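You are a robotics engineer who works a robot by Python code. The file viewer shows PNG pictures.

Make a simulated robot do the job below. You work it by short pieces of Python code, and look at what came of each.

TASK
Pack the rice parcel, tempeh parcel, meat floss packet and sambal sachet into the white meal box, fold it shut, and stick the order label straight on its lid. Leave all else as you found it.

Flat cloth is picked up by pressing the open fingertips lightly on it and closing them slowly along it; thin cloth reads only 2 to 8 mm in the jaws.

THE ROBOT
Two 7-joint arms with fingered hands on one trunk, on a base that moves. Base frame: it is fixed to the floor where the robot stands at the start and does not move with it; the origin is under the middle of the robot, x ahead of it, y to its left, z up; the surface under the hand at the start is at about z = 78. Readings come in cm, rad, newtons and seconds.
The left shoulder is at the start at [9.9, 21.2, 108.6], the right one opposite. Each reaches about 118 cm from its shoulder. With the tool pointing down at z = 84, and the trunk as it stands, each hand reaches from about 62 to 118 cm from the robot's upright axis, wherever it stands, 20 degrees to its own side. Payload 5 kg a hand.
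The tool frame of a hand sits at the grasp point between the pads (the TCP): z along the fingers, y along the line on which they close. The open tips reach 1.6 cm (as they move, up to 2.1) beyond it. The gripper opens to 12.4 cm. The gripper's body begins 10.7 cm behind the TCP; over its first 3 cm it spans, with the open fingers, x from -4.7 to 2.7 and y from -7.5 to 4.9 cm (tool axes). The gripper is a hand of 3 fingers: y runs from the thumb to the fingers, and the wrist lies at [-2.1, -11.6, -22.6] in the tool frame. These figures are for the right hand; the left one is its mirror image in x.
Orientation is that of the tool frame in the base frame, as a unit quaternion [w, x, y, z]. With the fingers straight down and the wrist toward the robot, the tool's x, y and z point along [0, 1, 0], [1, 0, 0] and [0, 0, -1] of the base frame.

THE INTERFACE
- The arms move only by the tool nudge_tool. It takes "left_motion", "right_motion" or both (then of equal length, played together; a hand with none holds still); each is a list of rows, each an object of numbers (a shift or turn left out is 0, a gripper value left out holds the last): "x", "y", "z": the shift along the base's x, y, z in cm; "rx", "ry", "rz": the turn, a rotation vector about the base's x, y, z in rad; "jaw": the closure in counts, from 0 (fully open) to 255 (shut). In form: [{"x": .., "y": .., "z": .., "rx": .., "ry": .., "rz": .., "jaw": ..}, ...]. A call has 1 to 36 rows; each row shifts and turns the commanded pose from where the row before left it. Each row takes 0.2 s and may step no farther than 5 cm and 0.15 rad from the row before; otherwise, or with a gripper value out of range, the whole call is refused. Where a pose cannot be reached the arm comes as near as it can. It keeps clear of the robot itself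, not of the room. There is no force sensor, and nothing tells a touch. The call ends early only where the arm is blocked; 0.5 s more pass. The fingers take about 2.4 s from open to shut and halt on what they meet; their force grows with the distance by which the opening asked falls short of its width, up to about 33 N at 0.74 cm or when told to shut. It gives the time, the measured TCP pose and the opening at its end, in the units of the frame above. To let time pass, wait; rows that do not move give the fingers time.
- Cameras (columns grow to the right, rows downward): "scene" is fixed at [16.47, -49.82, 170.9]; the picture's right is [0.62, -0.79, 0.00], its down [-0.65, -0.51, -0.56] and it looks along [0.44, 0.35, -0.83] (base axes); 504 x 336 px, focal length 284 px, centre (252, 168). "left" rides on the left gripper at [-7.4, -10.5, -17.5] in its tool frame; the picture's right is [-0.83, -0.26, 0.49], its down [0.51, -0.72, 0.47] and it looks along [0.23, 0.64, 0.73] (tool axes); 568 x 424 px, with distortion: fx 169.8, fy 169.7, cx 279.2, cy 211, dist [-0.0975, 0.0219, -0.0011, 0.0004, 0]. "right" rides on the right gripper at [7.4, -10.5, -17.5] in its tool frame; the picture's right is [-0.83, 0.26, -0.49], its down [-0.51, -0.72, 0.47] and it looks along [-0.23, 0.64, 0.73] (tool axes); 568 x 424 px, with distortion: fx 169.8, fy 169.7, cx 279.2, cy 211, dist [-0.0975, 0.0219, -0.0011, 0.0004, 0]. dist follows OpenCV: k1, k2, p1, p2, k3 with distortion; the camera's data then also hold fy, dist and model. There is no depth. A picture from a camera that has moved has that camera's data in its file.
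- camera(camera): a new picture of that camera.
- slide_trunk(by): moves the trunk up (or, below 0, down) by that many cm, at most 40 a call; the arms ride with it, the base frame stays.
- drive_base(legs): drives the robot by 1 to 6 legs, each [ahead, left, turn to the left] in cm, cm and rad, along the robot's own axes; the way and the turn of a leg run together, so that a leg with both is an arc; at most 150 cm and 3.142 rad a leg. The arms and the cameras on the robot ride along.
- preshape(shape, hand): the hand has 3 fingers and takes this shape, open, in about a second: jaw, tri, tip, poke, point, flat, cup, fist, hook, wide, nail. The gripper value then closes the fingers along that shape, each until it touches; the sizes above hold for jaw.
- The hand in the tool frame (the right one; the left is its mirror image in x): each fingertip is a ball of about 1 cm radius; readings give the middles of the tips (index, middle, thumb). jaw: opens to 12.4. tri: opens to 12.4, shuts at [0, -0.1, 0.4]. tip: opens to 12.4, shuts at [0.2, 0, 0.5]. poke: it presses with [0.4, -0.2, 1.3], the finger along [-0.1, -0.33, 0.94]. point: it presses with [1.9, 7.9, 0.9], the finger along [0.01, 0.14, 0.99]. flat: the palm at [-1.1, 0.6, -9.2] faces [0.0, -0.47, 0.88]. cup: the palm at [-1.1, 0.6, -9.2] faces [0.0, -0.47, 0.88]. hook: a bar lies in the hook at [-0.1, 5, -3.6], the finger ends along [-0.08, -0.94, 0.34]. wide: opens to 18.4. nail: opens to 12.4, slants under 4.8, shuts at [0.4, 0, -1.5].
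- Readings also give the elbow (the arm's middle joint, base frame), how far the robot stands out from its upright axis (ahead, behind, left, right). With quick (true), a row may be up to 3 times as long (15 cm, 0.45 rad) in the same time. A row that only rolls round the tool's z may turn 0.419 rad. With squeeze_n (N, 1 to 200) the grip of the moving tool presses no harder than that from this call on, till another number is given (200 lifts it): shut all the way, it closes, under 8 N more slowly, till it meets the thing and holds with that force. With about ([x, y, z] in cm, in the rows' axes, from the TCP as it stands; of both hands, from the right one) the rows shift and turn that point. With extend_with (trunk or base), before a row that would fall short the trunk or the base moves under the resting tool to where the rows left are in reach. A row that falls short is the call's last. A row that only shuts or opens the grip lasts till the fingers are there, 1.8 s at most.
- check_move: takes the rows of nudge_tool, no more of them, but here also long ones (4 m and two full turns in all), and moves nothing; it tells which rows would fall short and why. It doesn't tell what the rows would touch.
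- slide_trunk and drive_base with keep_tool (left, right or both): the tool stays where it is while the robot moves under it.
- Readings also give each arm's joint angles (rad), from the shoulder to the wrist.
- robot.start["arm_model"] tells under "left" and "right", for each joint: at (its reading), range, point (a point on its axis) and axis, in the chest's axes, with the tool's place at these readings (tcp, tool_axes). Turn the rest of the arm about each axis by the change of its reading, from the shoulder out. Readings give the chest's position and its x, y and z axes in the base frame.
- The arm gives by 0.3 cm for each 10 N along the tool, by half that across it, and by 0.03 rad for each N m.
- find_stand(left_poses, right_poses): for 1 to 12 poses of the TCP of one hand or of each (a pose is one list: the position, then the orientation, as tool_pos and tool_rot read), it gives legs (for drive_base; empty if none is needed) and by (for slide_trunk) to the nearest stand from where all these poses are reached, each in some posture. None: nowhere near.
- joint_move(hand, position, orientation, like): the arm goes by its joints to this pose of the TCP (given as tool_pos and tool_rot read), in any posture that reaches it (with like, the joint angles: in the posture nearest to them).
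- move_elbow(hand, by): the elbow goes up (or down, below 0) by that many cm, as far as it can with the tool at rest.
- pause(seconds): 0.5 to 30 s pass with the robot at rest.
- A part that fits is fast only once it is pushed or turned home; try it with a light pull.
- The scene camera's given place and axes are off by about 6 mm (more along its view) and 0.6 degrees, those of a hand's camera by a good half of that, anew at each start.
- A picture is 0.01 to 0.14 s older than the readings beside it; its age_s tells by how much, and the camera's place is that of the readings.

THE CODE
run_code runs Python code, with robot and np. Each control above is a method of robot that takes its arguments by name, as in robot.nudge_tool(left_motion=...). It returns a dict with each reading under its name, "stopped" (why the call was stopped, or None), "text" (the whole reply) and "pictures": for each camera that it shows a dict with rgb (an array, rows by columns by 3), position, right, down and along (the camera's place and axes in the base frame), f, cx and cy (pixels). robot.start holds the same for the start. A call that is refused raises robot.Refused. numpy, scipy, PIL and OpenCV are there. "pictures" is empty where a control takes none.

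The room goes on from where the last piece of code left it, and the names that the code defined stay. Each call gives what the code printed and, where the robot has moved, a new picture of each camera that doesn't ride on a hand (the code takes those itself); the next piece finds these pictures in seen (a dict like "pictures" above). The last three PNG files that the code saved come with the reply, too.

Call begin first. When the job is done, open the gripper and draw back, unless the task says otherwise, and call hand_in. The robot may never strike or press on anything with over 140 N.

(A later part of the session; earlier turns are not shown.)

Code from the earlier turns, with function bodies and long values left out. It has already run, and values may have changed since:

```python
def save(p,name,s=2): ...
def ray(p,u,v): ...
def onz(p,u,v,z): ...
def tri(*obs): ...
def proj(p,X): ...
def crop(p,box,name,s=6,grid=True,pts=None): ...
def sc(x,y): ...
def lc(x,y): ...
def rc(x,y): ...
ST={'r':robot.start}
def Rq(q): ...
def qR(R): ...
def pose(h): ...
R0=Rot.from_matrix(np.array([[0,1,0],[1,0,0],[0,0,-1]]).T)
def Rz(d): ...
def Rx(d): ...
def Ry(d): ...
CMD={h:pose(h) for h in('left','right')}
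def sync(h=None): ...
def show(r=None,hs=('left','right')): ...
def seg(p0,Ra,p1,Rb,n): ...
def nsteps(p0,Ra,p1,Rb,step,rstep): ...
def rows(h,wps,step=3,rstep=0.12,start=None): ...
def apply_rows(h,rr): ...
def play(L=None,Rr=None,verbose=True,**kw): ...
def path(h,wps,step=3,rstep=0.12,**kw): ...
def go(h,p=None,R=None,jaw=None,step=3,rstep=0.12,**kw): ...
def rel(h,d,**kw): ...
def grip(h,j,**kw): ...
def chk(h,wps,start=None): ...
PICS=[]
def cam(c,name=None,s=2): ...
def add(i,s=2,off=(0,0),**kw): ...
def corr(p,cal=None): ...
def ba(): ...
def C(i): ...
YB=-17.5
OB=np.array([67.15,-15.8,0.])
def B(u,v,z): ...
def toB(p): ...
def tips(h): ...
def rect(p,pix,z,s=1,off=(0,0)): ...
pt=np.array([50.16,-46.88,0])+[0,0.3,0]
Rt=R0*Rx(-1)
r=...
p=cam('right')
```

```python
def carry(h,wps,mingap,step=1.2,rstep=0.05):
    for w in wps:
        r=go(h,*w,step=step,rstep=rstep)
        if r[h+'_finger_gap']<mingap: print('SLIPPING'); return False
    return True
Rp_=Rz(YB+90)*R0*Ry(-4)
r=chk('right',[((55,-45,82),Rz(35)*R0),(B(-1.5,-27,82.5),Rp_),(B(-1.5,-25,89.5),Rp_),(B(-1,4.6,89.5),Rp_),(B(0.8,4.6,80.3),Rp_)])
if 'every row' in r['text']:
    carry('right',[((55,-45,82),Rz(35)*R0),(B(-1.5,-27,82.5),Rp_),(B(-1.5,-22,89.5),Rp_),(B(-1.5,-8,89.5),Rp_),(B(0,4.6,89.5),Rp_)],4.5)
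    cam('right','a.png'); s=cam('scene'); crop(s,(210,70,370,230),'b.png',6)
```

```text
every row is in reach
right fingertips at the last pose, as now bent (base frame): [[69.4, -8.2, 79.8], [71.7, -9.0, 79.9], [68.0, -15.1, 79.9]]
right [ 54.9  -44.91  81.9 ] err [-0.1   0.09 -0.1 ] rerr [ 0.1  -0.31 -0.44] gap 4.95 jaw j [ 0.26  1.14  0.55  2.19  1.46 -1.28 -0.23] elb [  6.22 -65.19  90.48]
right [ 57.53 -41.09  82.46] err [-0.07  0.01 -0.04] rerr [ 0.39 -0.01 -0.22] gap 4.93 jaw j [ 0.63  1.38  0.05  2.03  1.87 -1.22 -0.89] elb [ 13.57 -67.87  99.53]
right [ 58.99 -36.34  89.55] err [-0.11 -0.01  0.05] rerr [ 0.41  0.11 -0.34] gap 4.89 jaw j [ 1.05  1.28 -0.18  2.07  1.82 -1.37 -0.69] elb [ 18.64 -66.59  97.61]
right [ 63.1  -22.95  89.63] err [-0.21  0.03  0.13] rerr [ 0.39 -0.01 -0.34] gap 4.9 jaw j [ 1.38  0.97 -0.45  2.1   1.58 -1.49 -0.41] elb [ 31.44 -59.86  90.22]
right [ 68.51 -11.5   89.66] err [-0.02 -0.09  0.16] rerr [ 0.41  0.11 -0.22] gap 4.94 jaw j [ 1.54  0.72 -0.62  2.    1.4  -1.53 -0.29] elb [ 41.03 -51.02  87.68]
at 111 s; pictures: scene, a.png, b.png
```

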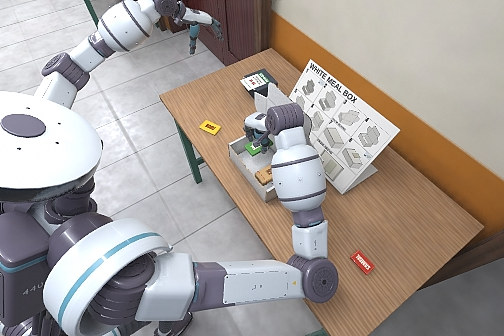

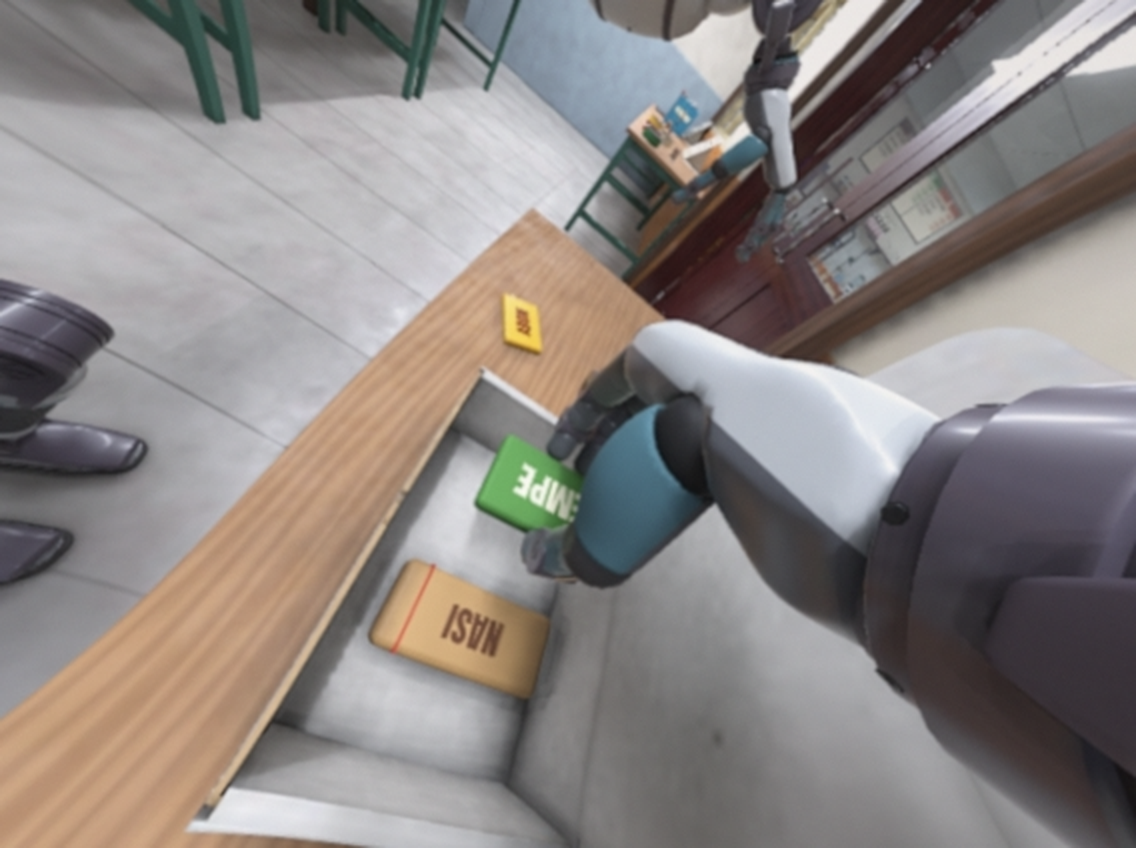

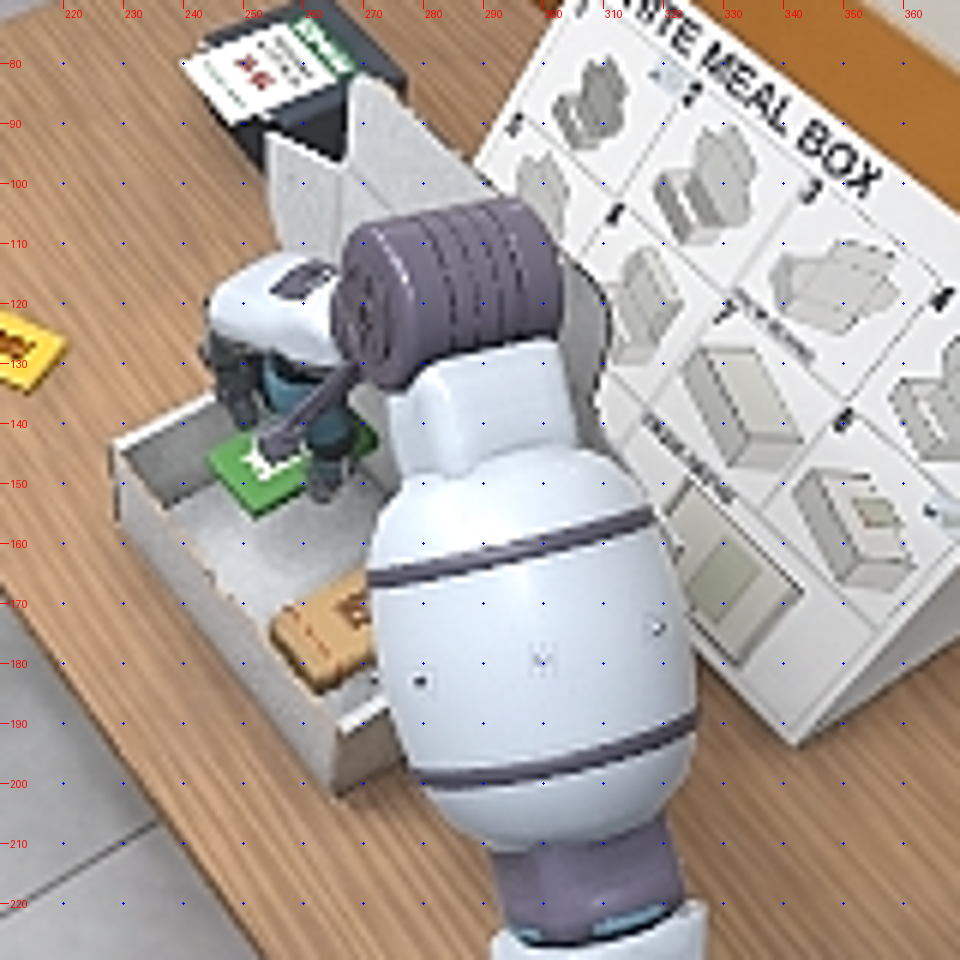

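```python
p=C(len(PICS)-2)
print([toB(onz(p,x/2-.5,y/2-.5,80.5)) for x,y in[(412,558),(553,608),(528,697),(370,638)]])
r=robot.move_elbow(hand='right',by=22); ST['r']=r; show(hs=['right'])
if r['right_finger_gap']>4.5:
    go('right',B(0.8,4.7,83),step=1.2)
    cam('right','a.png')
```

```text
[array([-5.17, -0.87, 80.5 ]), array([ 6.77,  0.14, 80.5 ]), array([ 6.66, -6.21, 80.5 ]), array([-5.17, -6.15, 80.5 ])]
right [ 68.38 -11.35  89.58] err [-0.15  0.06  0.08] rerr [ 0.41  0.11 -0.34] gap 4.93 jaw j [ 2.24  0.97 -1.54  2.    1.72 -0.97 -0.28] elb [ 40.   -58.55 109.81]
right [ 69.1  -11.67  82.9 ] err [-0.23 -0.11 -0.1 ] rerr [ 0.43  0.22 -0.34] gap 4.88 jaw j [ 2.15  0.97 -1.58  1.99  1.65 -0.89 -0.31] elb [ 39.81 -59.04 107.39]
at 116 s; pictures: scene, a.png
```

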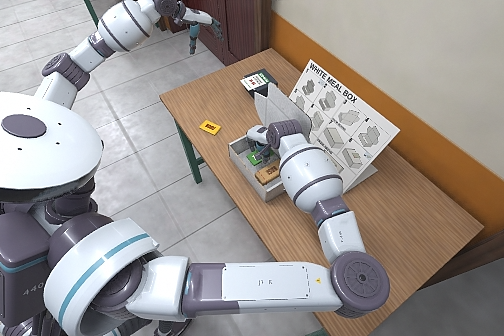

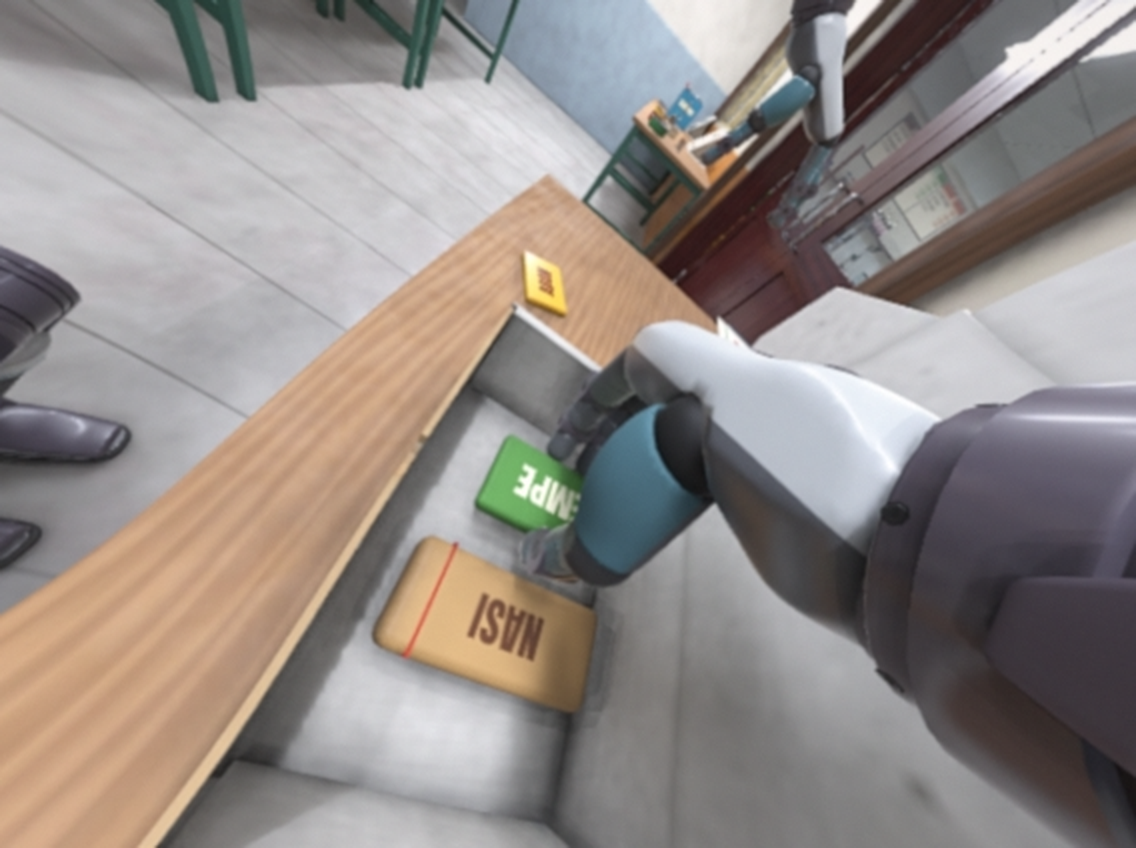

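```python
go('right',B(0.8,4.7,80.3),step=0.8)
grip('right',128)
path('right',[(B(0.6,4.7,84),None),(B(-1.5,3,92),None)],step=1.5)
cam('right','a.png')
path('right',[(B(-3,-20,93),None),((58.1,-61.9,90),Rz(15)*R0)],step=3)
p=cam('right','b.png')
```

```text
right [ 69.05 -11.59  80.36] err [-0.28 -0.03  0.06] rerr [ 0.66  0.18 -0.33] gap 4.82 jaw j [ 2.13  0.97 -1.6   1.98  1.62 -0.85 -0.32] elb [ 39.73 -58.37 106.34]
right [ 69.06 -11.58  80.35] err [-0.27 -0.02  0.05] rerr [ 0.52  0.09 -0.2 ] gap 6.43 jaw j [ 2.13  0.97 -1.6   1.98  1.62 -0.85 -0.32] elb [ 39.73 -58.37 106.34]
right [ 66.45 -12.3   92.13] err [-0.17  0.19  0.13] rerr [ 0.52  0.09 -0.22] gap 6.22 jaw j [ 2.29  1.01 -1.54  2.05  1.76 -1.   -0.27] elb [ 37.99 -59.93 111.21]
right [ 57.85 -61.81  89.87] err [-0.25  0.09 -0.13] rerr [ 0.55 -0.42 -0.46] gap 6.22 jaw j [ 2.17  1.79 -1.46  1.91  1.71 -1.   -0.16] elb [  3.06 -68.65 108.97]
at 125 s; pictures: scene, a.png, b.png
```

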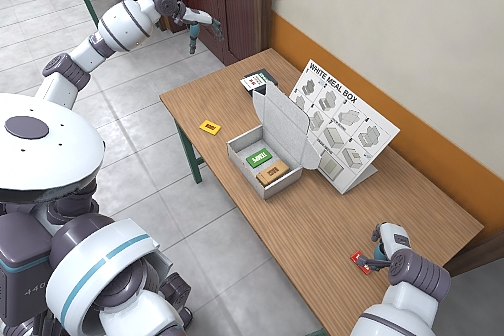

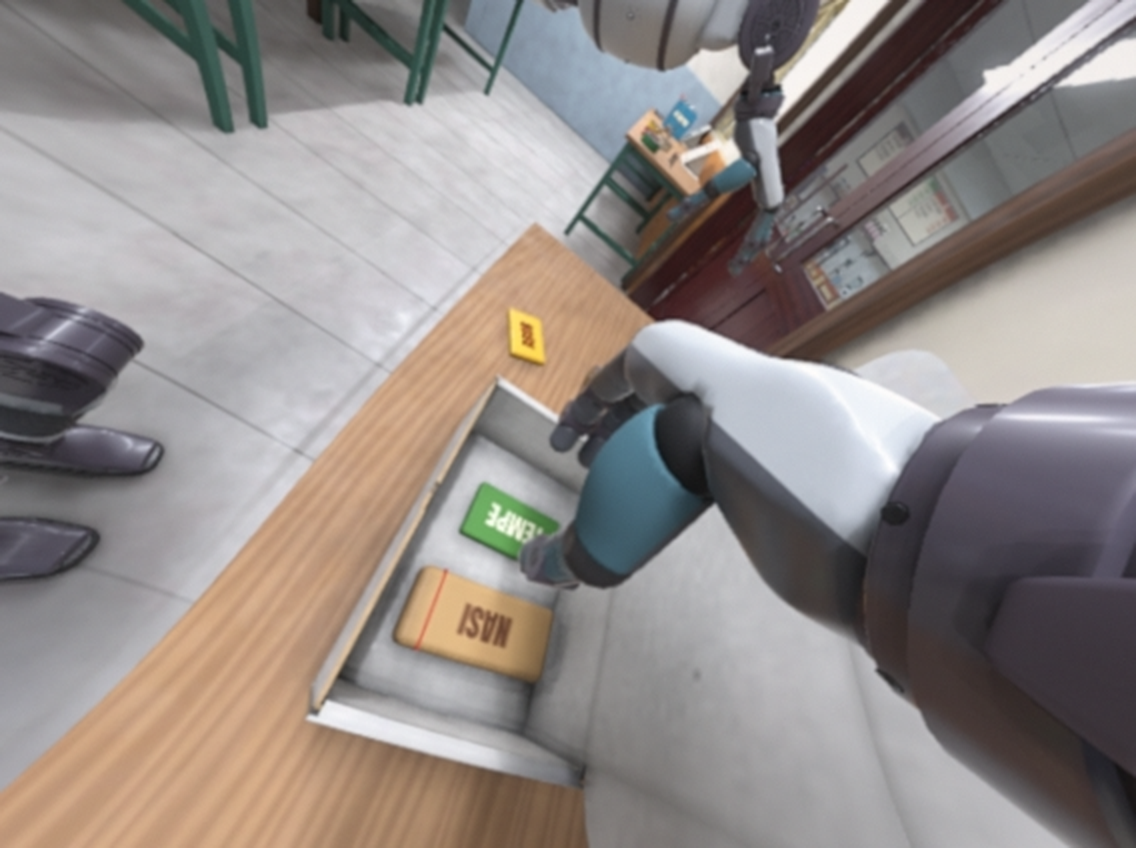

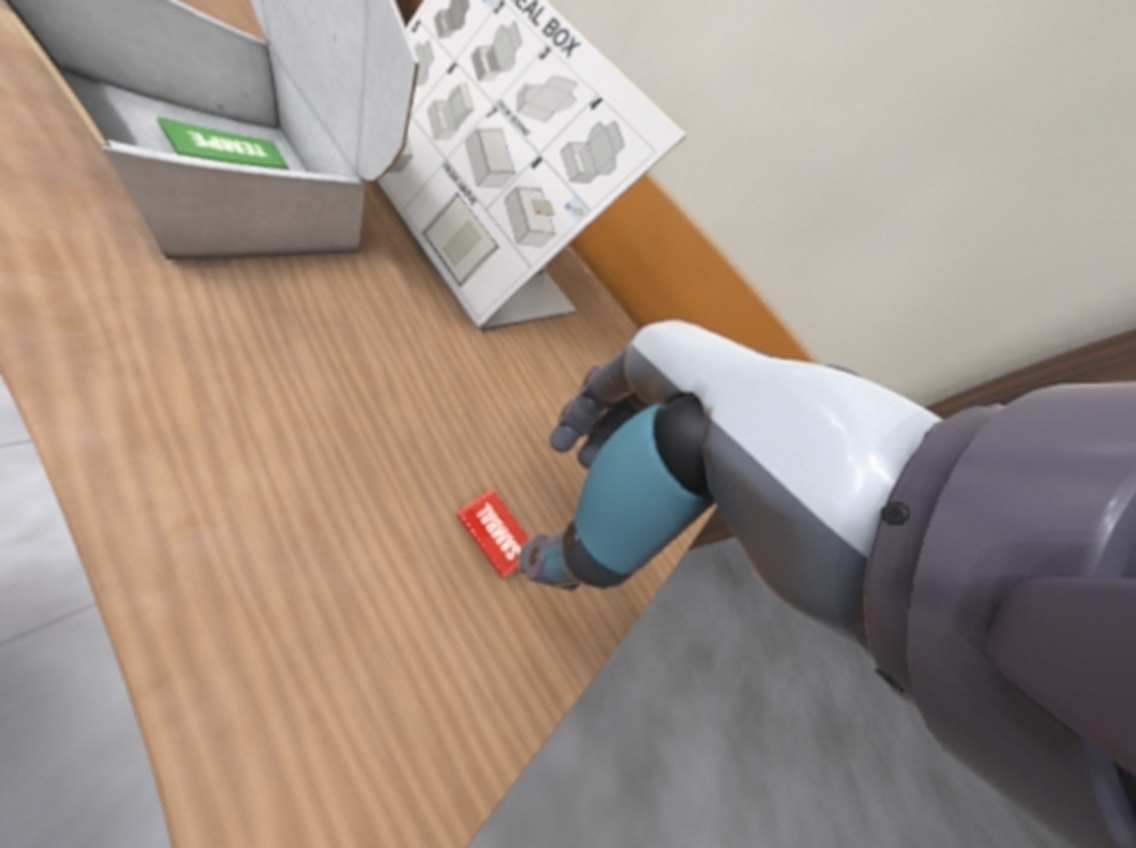

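```python
s=cam('scene'); crop(s,(220,70,340,210),'a.png',8,pts=None)
grip('left',95)
path('left',[((75,22,93),Rz(8)*R0),((69.6,15.1,86),Rz(8)*R0)],step=3)
p=cam('left'); crop(p,(230,160,400,330),'b.png',6); print(s['id'],p['id'])
```

```text
left [92.9  36.05 97.06] err [-0.1   0.05  0.06] rerr [ 0.19  0.13 -0.01] gap 7.71 jaw j [ 1.98  0.89 -0.98  1.42  1.25 -1.23  0.15] elb [ 42.12  56.52 103.11]
left [69.56 14.83 85.91] err [-0.04 -0.27 -0.09] rerr [ 0.16  0.01 -0.13] gap 7.75 jaw j [ 1.84  0.86 -1.14  2.2   0.82 -1.69  1.29] elb [41.86 55.17 97.37]
35 36
at 129 s; pictures: scene, a.png, b.png
```

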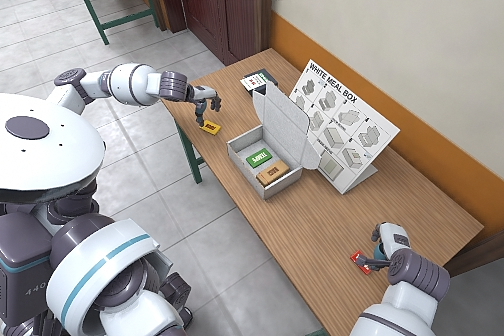

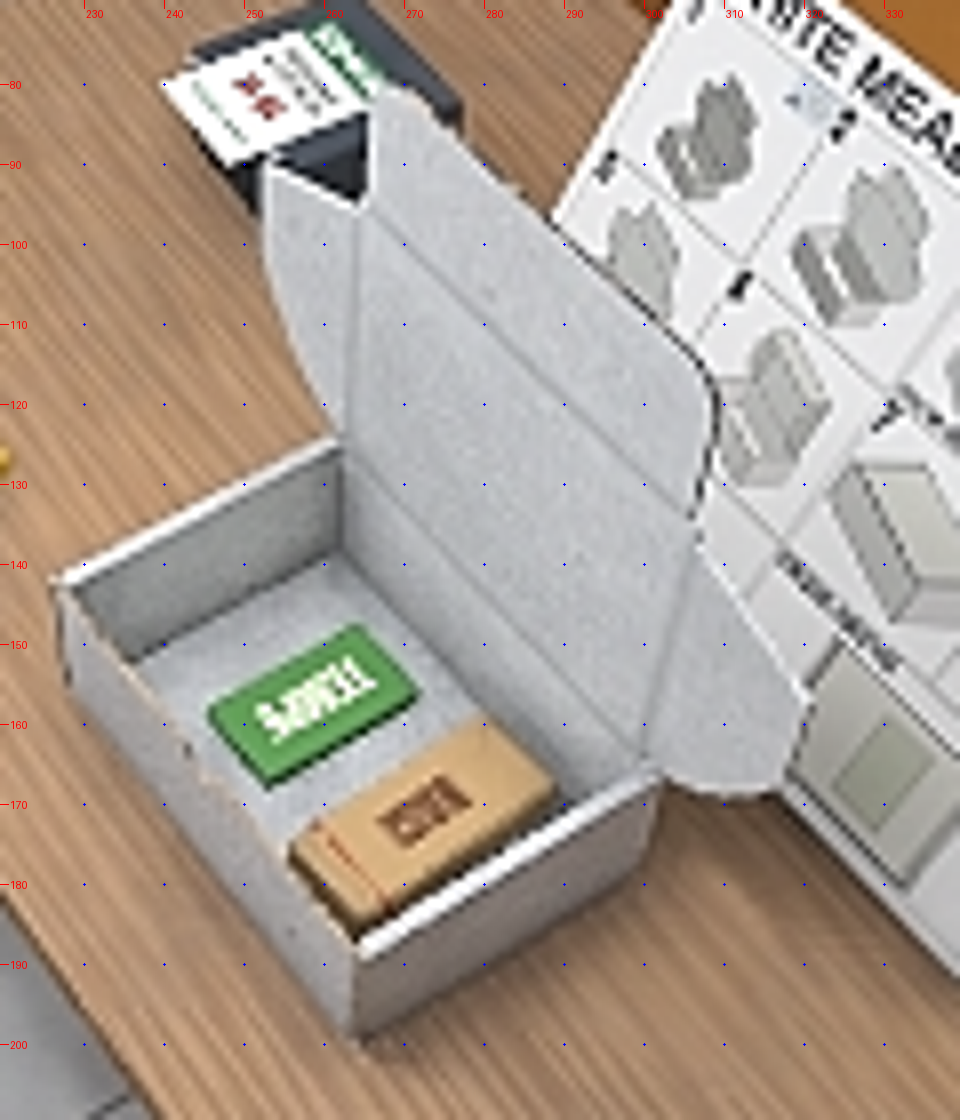

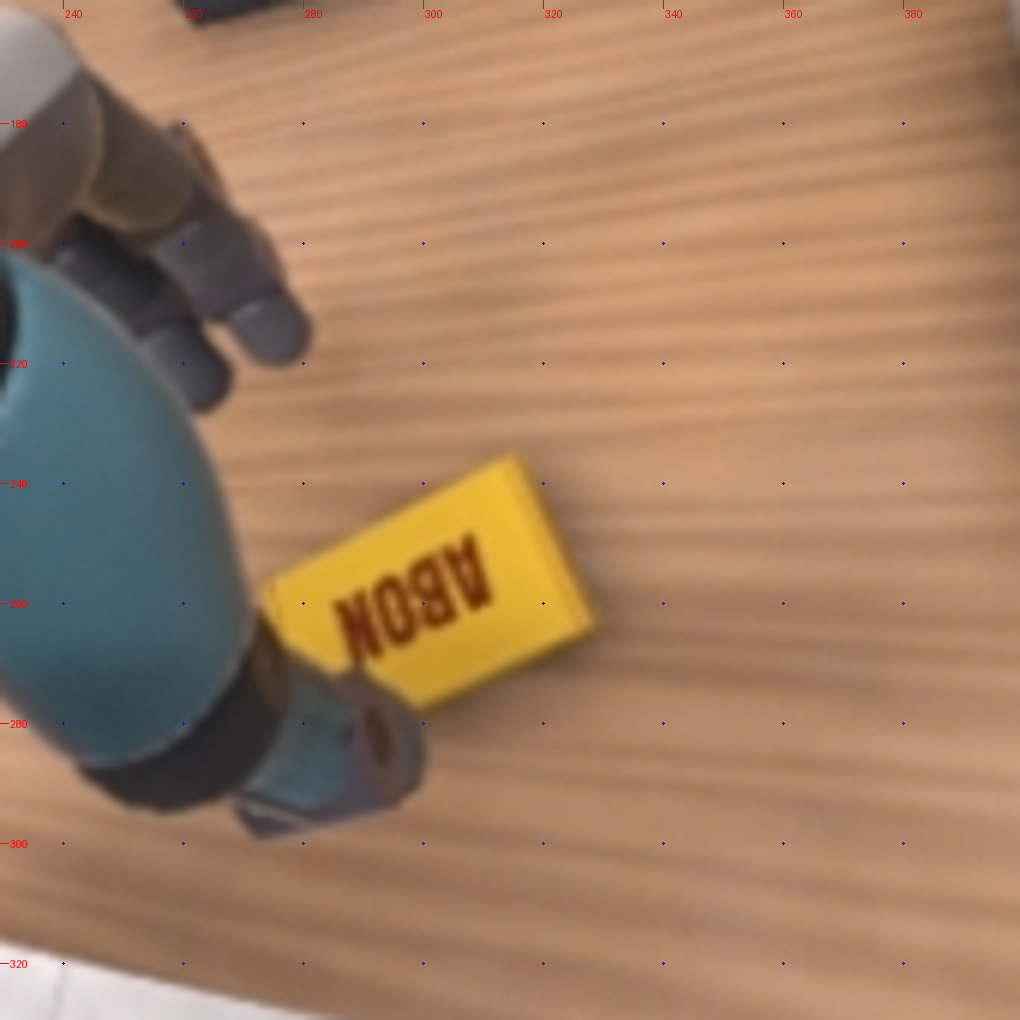

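```python
a0=rect(C(0),[(62,660),(308,537),(582,845),(330,998)],86.2,7,(220,50))
a1=rect(C(35),[(53,580),(335,432),(662,772),(360,960)],86.2,8,(220,70))
OB=OB+(a1[0]-a0[0])*[1,1,0]; print(OB)
print([onz(C(36),230+x/6-.5,160+y/6-.5,78.6) for x,y in[(516,453),(600,630),(255,588)]])
pa=np.array([69.6,15.0,0])+Rz(8).apply([0,-0.2,0])
Ra=Rz(8)*R0*Rx(-1)
go('left',pa+[0,0,81],Ra,step=2)
for z in (80.0,79.7,79.5,79.3):
    go('left',pa+[0,0,z],step=1,verbose=False); p,R=pose('left'); print(z,p-CMD['left'][0],np.degrees((R*Ra.inv()).as_rotvec()),ST['r']['left_fingertips'],tips('left')[:,2])
    if p[2]-z>0.3: break
```

```text
[ 67.   -15.89  86.2 ] 15.84038340319016 -18.08272464179456 24.690928663240822 -108.27321759399666
[ 67.63 -14.64  86.2 ] 16.55977917820758 -16.873497006889796 24.774030302996223 -106.9613935265409
[ 67.78 -14.55   0.  ]
[array([72.67, 11.19, 78.6 ]), array([67.48, 10.5 , 78.6 ]), array([71.66, 19.64, 78.6 ])]
left [69.65 14.82 80.88] err [ 0.02  0.02 -0.12] rerr [ 0.09  0.03 -0.05] gap 7.75 jaw j [ 1.77  0.87 -1.19  2.2   0.72 -1.62  1.31] elb [41.01 55.4  95.39]
80.0 [ 0.09 -0.08 -0.12] [ 0.07  0.35 -0.05] [[-0.83, 4.8, 0.48], [1.51, 4.97, 0.43], [-0.08, -5.01, 0.36]] [79.45 79.51 79.46]
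79.7 [ 0.08  0.01 -0.18] [ 0.07  0.35 -0.05] [[-0.83, 4.8, 0.48], [1.51, 4.97, 0.43], [-0.08, -5.01, 0.36]] [79.09 79.15 79.1 ]
79.5 [ 0.06 -0.    0.  ] [ 0.07  0.35 -0.05] [[-0.83, 4.8, 0.48], [1.51, 4.97, 0.43], [-0.08, -5.01, 0.36]] [79.07 79.13 79.08]
79.3 [ 0.01 -0.08  0.34] [-0.1   0.51 -0.14] [[-0.83, 4.8, 0.48], [1.53, 4.77, 0.48], [-0.06, -4.95, 0.37]] [79.2  79.2  79.23]
at 132 s; pictures: scene
```

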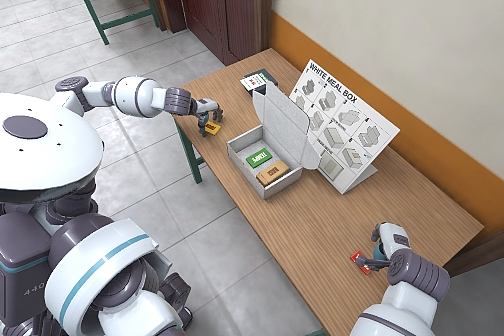

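```python
go('left',pa+[0,0,79.72],step=0.6)
p=cam('left'); crop(p,(230,170,370,320),'a.png',6)
grip('left',255,squeeze_n=8); r=robot.pause(seconds=0.8); ST['r']=r; print(r['left_finger_gap'],r['left_fingertips'],tips('left'))
go('left',pa+[0,0,81.7],step=0.6); print(ST['r']['left_fingertips'])
for i in range(2):
    r=robot.pause(seconds=1.0); ST['r']=r; print(r['left_finger_gap'],r['left_fingertips'])
p=cam('left'); crop(p,(230,170,370,320),'b.png',6)
```

```text
left [69.66 14.76 79.65] err [ 0.03 -0.04 -0.07] rerr [-0.09  0.34 -0.14] gap 7.71 jaw j [ 1.75  0.87 -1.19  2.19  0.7  -1.61  1.31] elb [40.25 55.66 94.79]
left [69.59 14.82 79.53] err [-0.04  0.02 -0.19] rerr [-0.1   0.51 -0.14] gap 4.61 jaw j [ 1.75  0.87 -1.19  2.19  0.7  -1.61  1.31] elb [40.25 55.66 94.79]
4.34 [[-0.83, 2.63, 0.6], [1.62, 2.76, 0.54], [-0.02, -3.91, 0.44]] [[72.35 14.37 78.96]
 [72.15 16.81 79.02]
 [65.76 14.28 79.05]]
left [69.67 14.75 81.68] err [ 0.04 -0.05 -0.02] rerr [ 0.07  0.36 -0.13] gap 2.51 jaw j [ 1.78  0.87 -1.18  2.2   0.73 -1.63  1.31] elb [41.05 55.38 95.75]
[[-0.8, 1.97, 0.53], [1.54, 1.95, 0.53], [0.0, -2.62, 0.45]]
0.0 [[-0.8, 0.53, 0.48], [1.59, 0.42, 0.44], [-0.03, -0.91, 0.31]]
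0.0 [[-0.85, 0.55, 0.51], [1.59, 0.42, 0.44], [-0.02, -0.79, 0.34]]
at 140 s; pictures: scene, a.png, b.png
```

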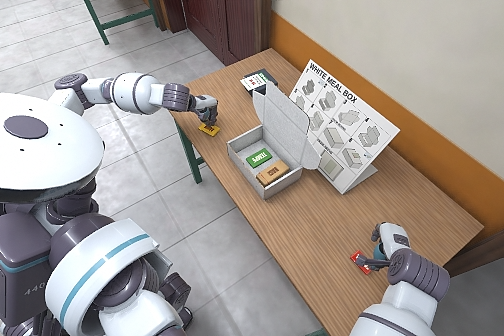

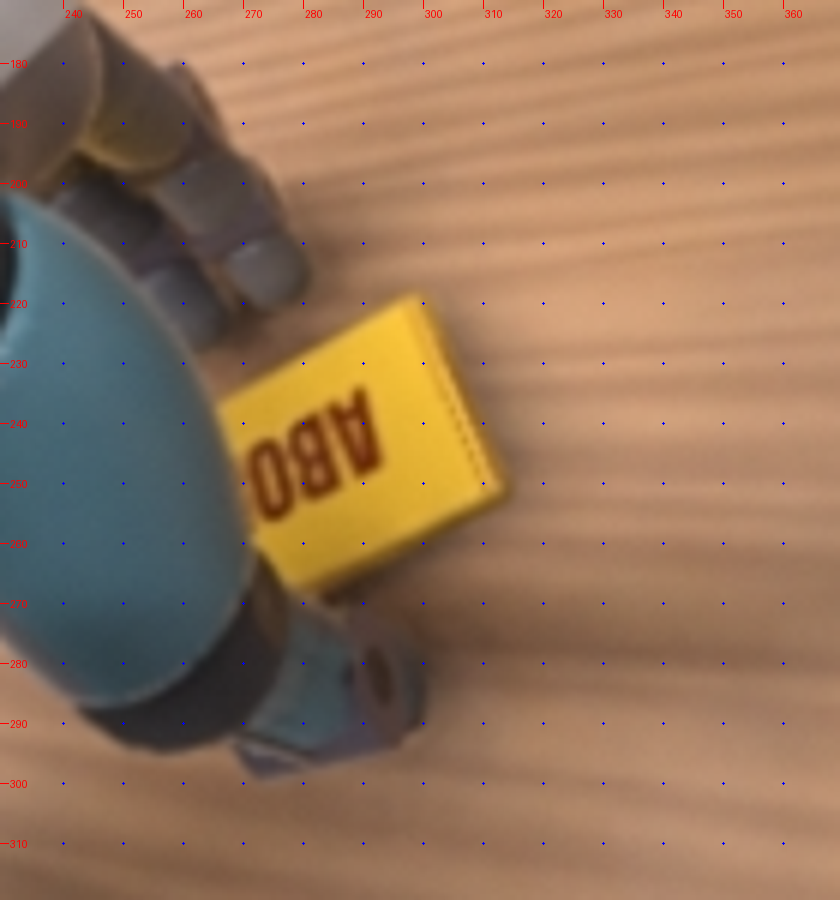

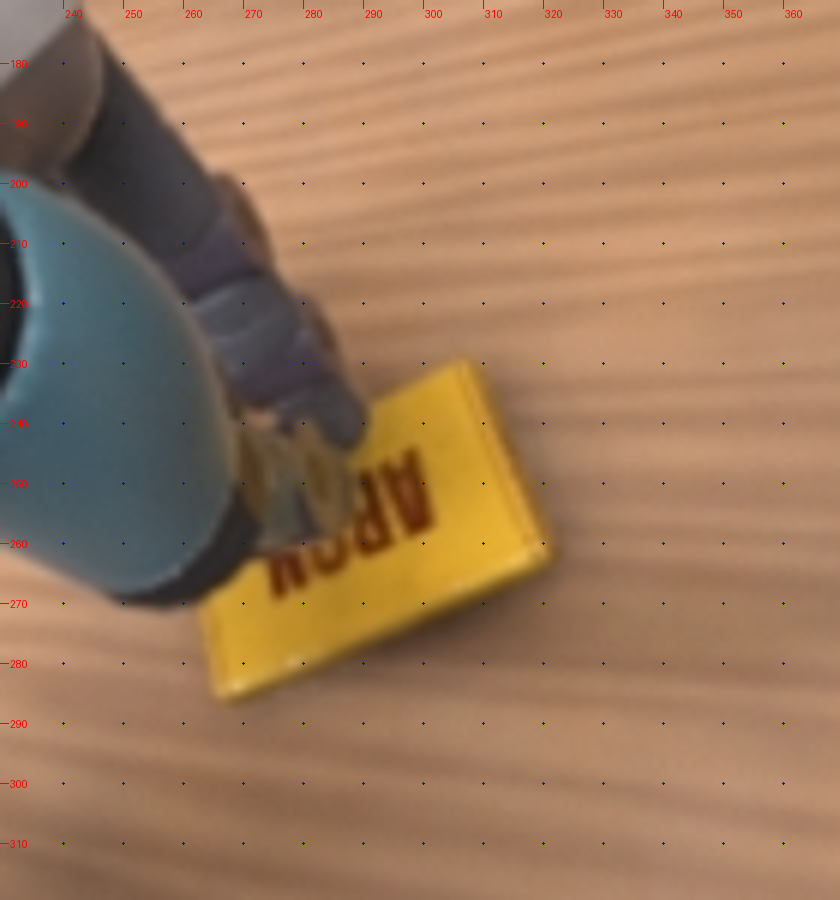

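```python
go('left',pa+[0,0,84],Rz(8)*R0,step=1.5)
r=robot.preshape(shape='nail',hand='left'); ST['r']=r
for j in (130,138,146,154,162,136):
    r=grip('left',j,verbose=False,squeeze_n=200); r=robot.pause(seconds=0.5); ST['r']=r; print(j,r['left_finger_gap'],r['left_fingertips'])
p=cam('left'); crop(p,(230,170,370,320),'b.png',7); print(p['id'])
```

```text
left [69.58 14.86 83.88] err [-0.05  0.06 -0.12] rerr [ 0.24  0.1  -0.13] gap 0.0 jaw j [ 1.81  0.86 -1.15  2.2   0.79 -1.67  1.29] elb [41.47 55.41 96.44]
130 6.05 [[-0.09, 4.05, -0.45], [1.34, -0.42, -5.67], [-0.07, -4.12, -0.62]]
138 5.65 [[-0.02, 3.95, -0.7], [1.31, -0.39, -5.68], [-0.18, -3.9, -0.8]]
146 5.29 [[-0.18, 3.53, -1.11], [1.31, -0.39, -5.68], [-0.19, -3.67, -1.22]]
154 4.89 [[-0.25, 3.55, -1.38], [1.35, -0.37, -5.75], [-0.21, -3.48, -1.48]]
162 4.4 [[-0.34, 3.35, -1.39], [1.35, -0.37, -5.75], [-0.24, -3.33, -1.65]]
136 5.75 [[-0.24, 3.9, -0.65], [1.35, -0.37, -5.75], [0.0, -3.87, -0.82]]
39
at 153 s; pictures: scene, b.png
```

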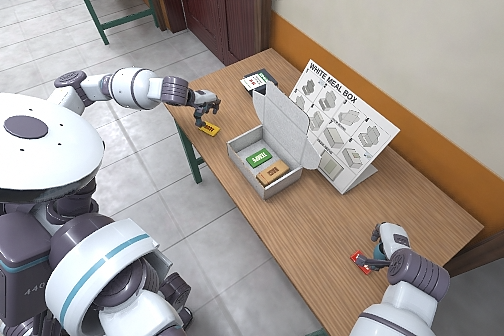

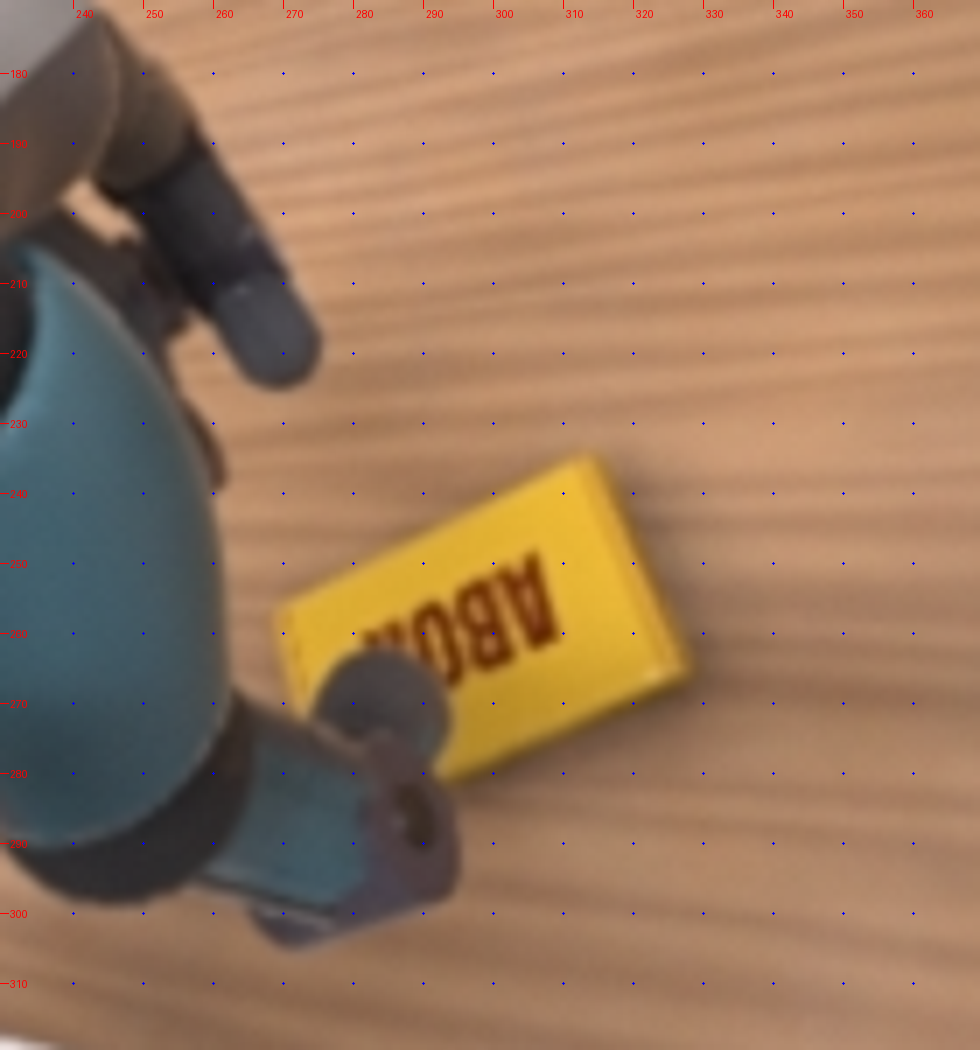

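```python
Q=[onz(C(39),230+x/7-.5,170+y/7-.5,78.55) for x,y in[(592,452),(693,677),(272,607)]]; print(Q)
cen=(Q[1]+Q[2])/2; e=Q[2]-Q[0]; ya=np.degrees(np.arctan2(e[1],e[0]))-90; print(cen,ya,np.linalg.norm(Q[0]-Q[1]),np.linalg.norm(e))
Ra=Rz(ya)*R0*Rx(-1)
pa=cen*[1,1,0]-Ra.apply([-0.2,0,-0.7])*[1,1,0]
grip('left',133)
go('left',pa+[0,0,80],Ra,step=1.5)
def probe(h,pxy,zs,thr=0.3):
    for z in zs:
        go(h,pxy+[0,0,z],step=1,verbose=False); p,R=pose(h); print(z,p-CMD[h][0],np.degrees((R*CMD[h][1].inv()).as_rotvec()),ST['r'][h+'_fingertips'],tips(h)[:,2])
        if p[2]-z>thr: break
probe('left',pa,(79.3,79.0,78.7,78.5,78.3))
p=cam('left'); crop(p,(230,170,370,320),'b.png',7)
```

```text
[array([71.8 , 10.93, 78.55]), array([66.66, 10.34, 78.55]), array([71.1 , 19.15, 78.55])]
[68.88 14.74 78.55] 4.881885060581155 5.181554835269021 8.251159768614931
left [69.58 14.85 83.87] err [-0.05  0.05 -0.13] rerr [ 0.24  0.1  -0.13] gap 5.87 nail j [ 1.81  0.86 -1.15  2.2   0.79 -1.67  1.29] elb [41.67 55.55 96.37]
left [68.8  15.13 79.99] err [-0.07  0.18 -0.01] rerr [ 0.2  -0.05  0.06] gap 5.88 nail j [ 1.76  0.9  -1.2   2.22  0.72 -1.58  1.28] elb [39.82 56.37 95.28]
79.3 [ 0.09  0.   -0.09] [0.2  0.12 0.06] [[-0.13, 4.04, -0.49], [1.35, -0.37, -5.75], [-0.12, -4.01, -0.77]] [79.76 84.96 79.92]
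79.0 [-0.02  0.08  0.05] [ 0.2  -0.05  0.06] [[-0.13, 4.04, -0.49], [1.35, -0.37, -5.75], [-0.12, -4.01, -0.77]] [79.61 84.8  79.75]
78.7 [-0.04 -0.14 -0.07] [0.2  0.12 0.06] [[-0.13, 4.04, -0.49], [1.35, -0.37, -5.75], [-0.12, -4.01, -0.77]] [79.18 84.38 79.34]
78.5 [-0.18  0.03  0.11] [0.27 0.2  0.06] [[-0.13, 4.04, -0.49], [1.35, -0.37, -5.75], [-0.12, -4.01, -0.77]] [79.16 84.36 79.32]
78.3 [-0.17  0.    0.32] [ 0.35  0.29 -0.1 ] [[-0.13, 4.04, -0.49], [1.35, -0.37, -5.75], [-0.12, -4.01, -0.77]] [79.16 84.37 79.34]
at 158 s; pictures: scene, b.png
```

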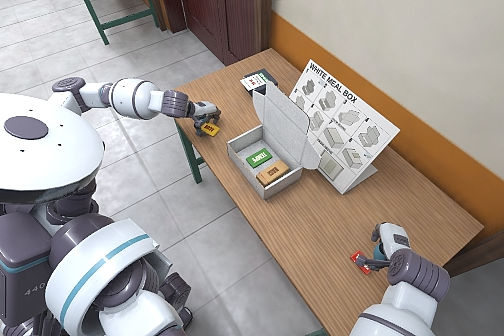

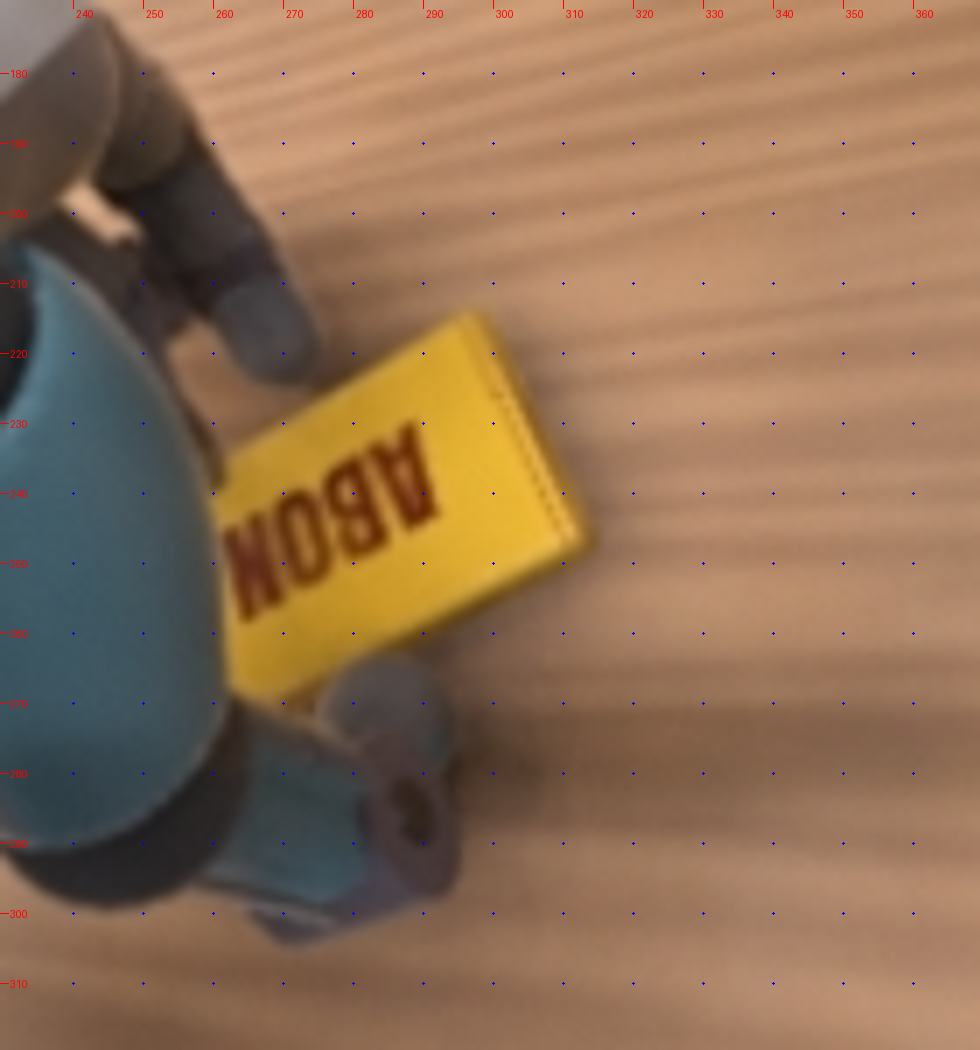

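```python
def st(h): r=ST['r']; print(r[h+'_finger_gap'],r[h+'_fingertips'],pose(h)[0][2],CMD[h][0][2],tips(h)[:,2])
def wait(t): ST['r']=robot.pause(seconds=t)
go('left',pa+[0,0,78.55],verbose=False)
grip('left',143,squeeze_n=5,verbose=False); st('left')
go('left',pa+[0,0,78.1],verbose=False); st('left')
grip('left',152,squeeze_n=5,verbose=False); st('left')
go('left',pa+[0,0,77.75],verbose=False); st('left')
grip('left',255,squeeze_n=5,verbose=False); wait(0.8); st('left')
p=cam('left'); crop(p,(230,170,370,320),'a.png',6)
go('left',pa+[0,0,80.2],step=0.8,verbose=False); st('left')
wait(1.5); st('left')
p=cam('left'); crop(p,(230,170,370,320),'b.png',6)
```

```text
5.77 [[-0.19, 3.51, -0.56], [1.35, -0.48, -6.41], [-0.09, -3.57, -0.82]] 78.54 78.55 [79.15 84.95 79.3 ]
5.53 [[-0.08, 3.32, -0.86], [1.33, -0.31, -6.94], [-0.07, -3.44, -0.93]] 78.36 78.1 [79.27 85.3  79.24]
5.37 [[-0.21, 3.47, -0.95], [1.33, -0.31, -6.94], [-0.2, -3.54, -1.16]] 78.23 78.1 [79.23 85.17 79.34]
5.24 [[-0.27, 3.28, -1.05], [1.33, -0.31, -6.94], [-0.23, -3.55, -1.3]] 77.91 77.75 [79.01 84.85 79.16]
5.13 [[-0.32, 3.42, -1.24], [1.33, -0.31, -6.94], [-0.17, -3.46, -1.41]] 77.82 77.75 [79.12 84.76 79.17]
5.1 [[-0.32, 3.42, -1.24], [1.33, -0.31, -6.94], [-0.12, -3.53, -1.29]] 80.23 80.19999999999999 [81.53 87.17 81.46]
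5.1 [[-0.32, 3.42, -1.24], [1.33, -0.31, -6.94], [-0.12, -3.53, -1.29]] 80.2 80.19999999999999 [81.49 87.14 81.43]
at 165 s; pictures: scene, a.png, b.png
```

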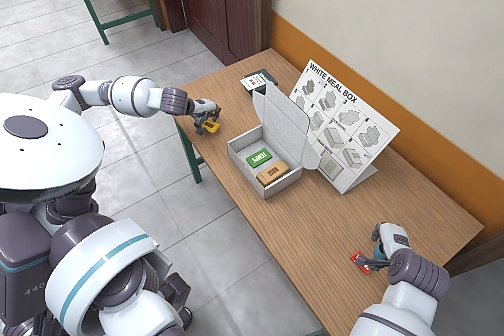

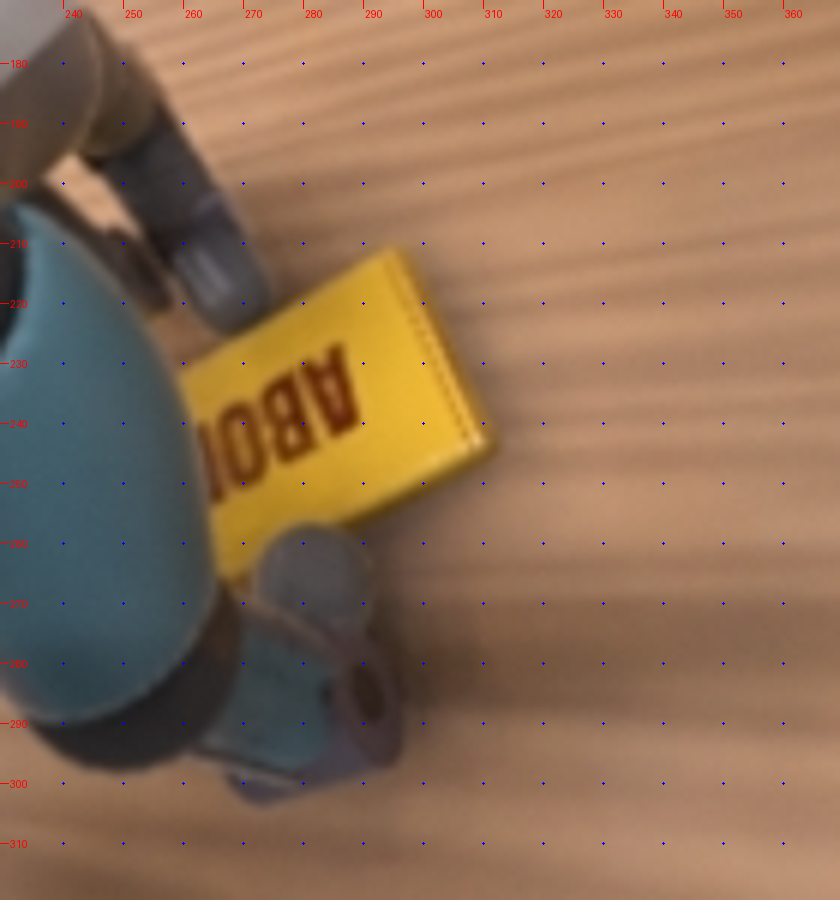

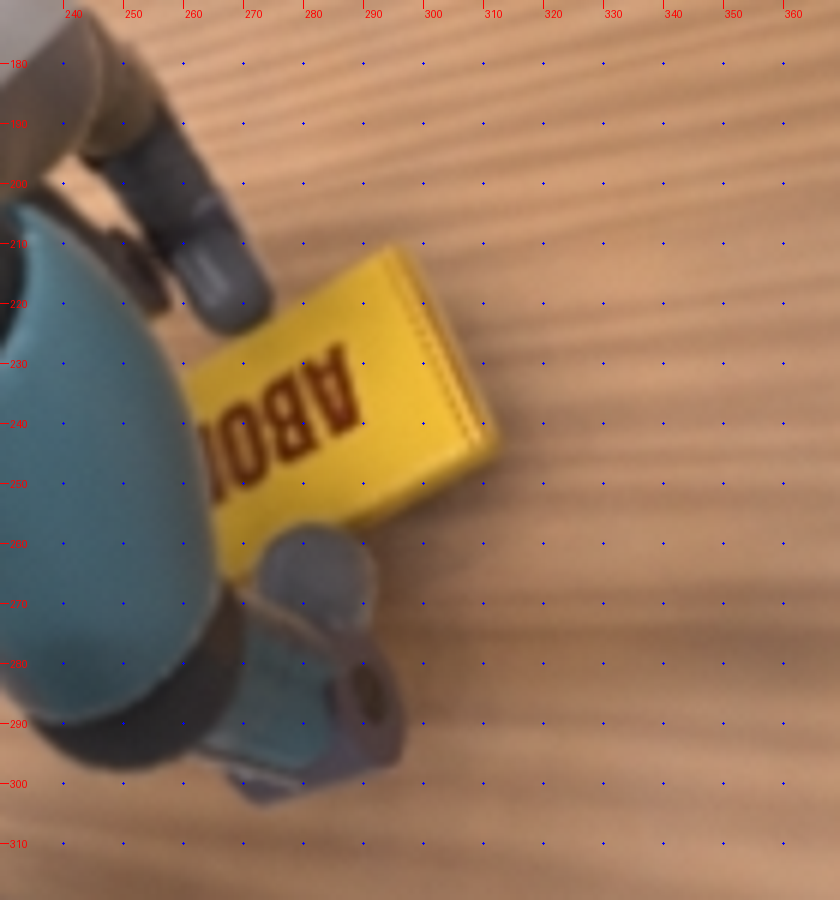

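```python
Rl=Rz(YB-85)*R0*Ry(5)
wp=[(B(-2,29,80.5),Rz(-45)*R0),(B(-2,25,81),Rl),(B(-2,21,88.3),Rl),(B(-1.5,10,88.3),Rl),(B(0,2.8,88.3),Rl)]
r=chk('left',wp+[(B(0.3,2.8,80),Rl)])
if 'every row' in r['text']:
    carry('left',wp,4.7)
    cam('left','a.png'); s=cam('scene'); crop(s,(190,50,350,210),'b.png',6)
```

```text
every row is in reach
left fingertips at the last pose, as now bent (base frame): [[67.8, -15.3, 81.1], [69.6, -11.9, 86.9], [69.4, -8.5, 81.2]]
left [74.6  13.7  80.42] err [ 0.01 -0.01 -0.08] rerr [0.36 0.03 0.03] gap 5.08 nail j [ 1.82  0.92 -1.2   1.94  1.25 -1.08  0.2 ] elb [39.59 57.51 97.5 ]
left [73.38  9.86 80.88] err [-0.01 -0.03 -0.12] rerr [ 0.17 -0.21  0.1 ] gap 5.08 nail j [ 1.84  0.76 -1.15  1.7   1.79 -1.31 -0.97] elb [45.13 51.88 96.42]
left [72.03  5.89 88.08] err [-0.16 -0.19 -0.22] rerr [ 0.43 -0.01 -0.01] gap 5.08 nail j [ 1.94  0.71 -1.15  1.74  1.82 -1.35 -0.85] elb [47.27 50.06 99.59]
left [69.35 -4.5  88.17] err [-0.    0.07 -0.13] rerr [ 0.07 -0.31 -0.36] gap 5.08 nail j [ 1.96  0.57 -1.19  1.78  1.73 -1.29 -0.68] elb [51.04 44.1  99.12]
left [ 68.8  -11.67  88.23] err [ 0.18  0.21 -0.07] rerr [ 0.07 -0.31 -0.36] gap 5.08 nail j [ 1.98  0.44 -1.23  1.74  1.68 -1.25 -0.6 ] elb [53.79 38.65 99.49]
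at 180 s; pictures: scene, a.png, b.png
```

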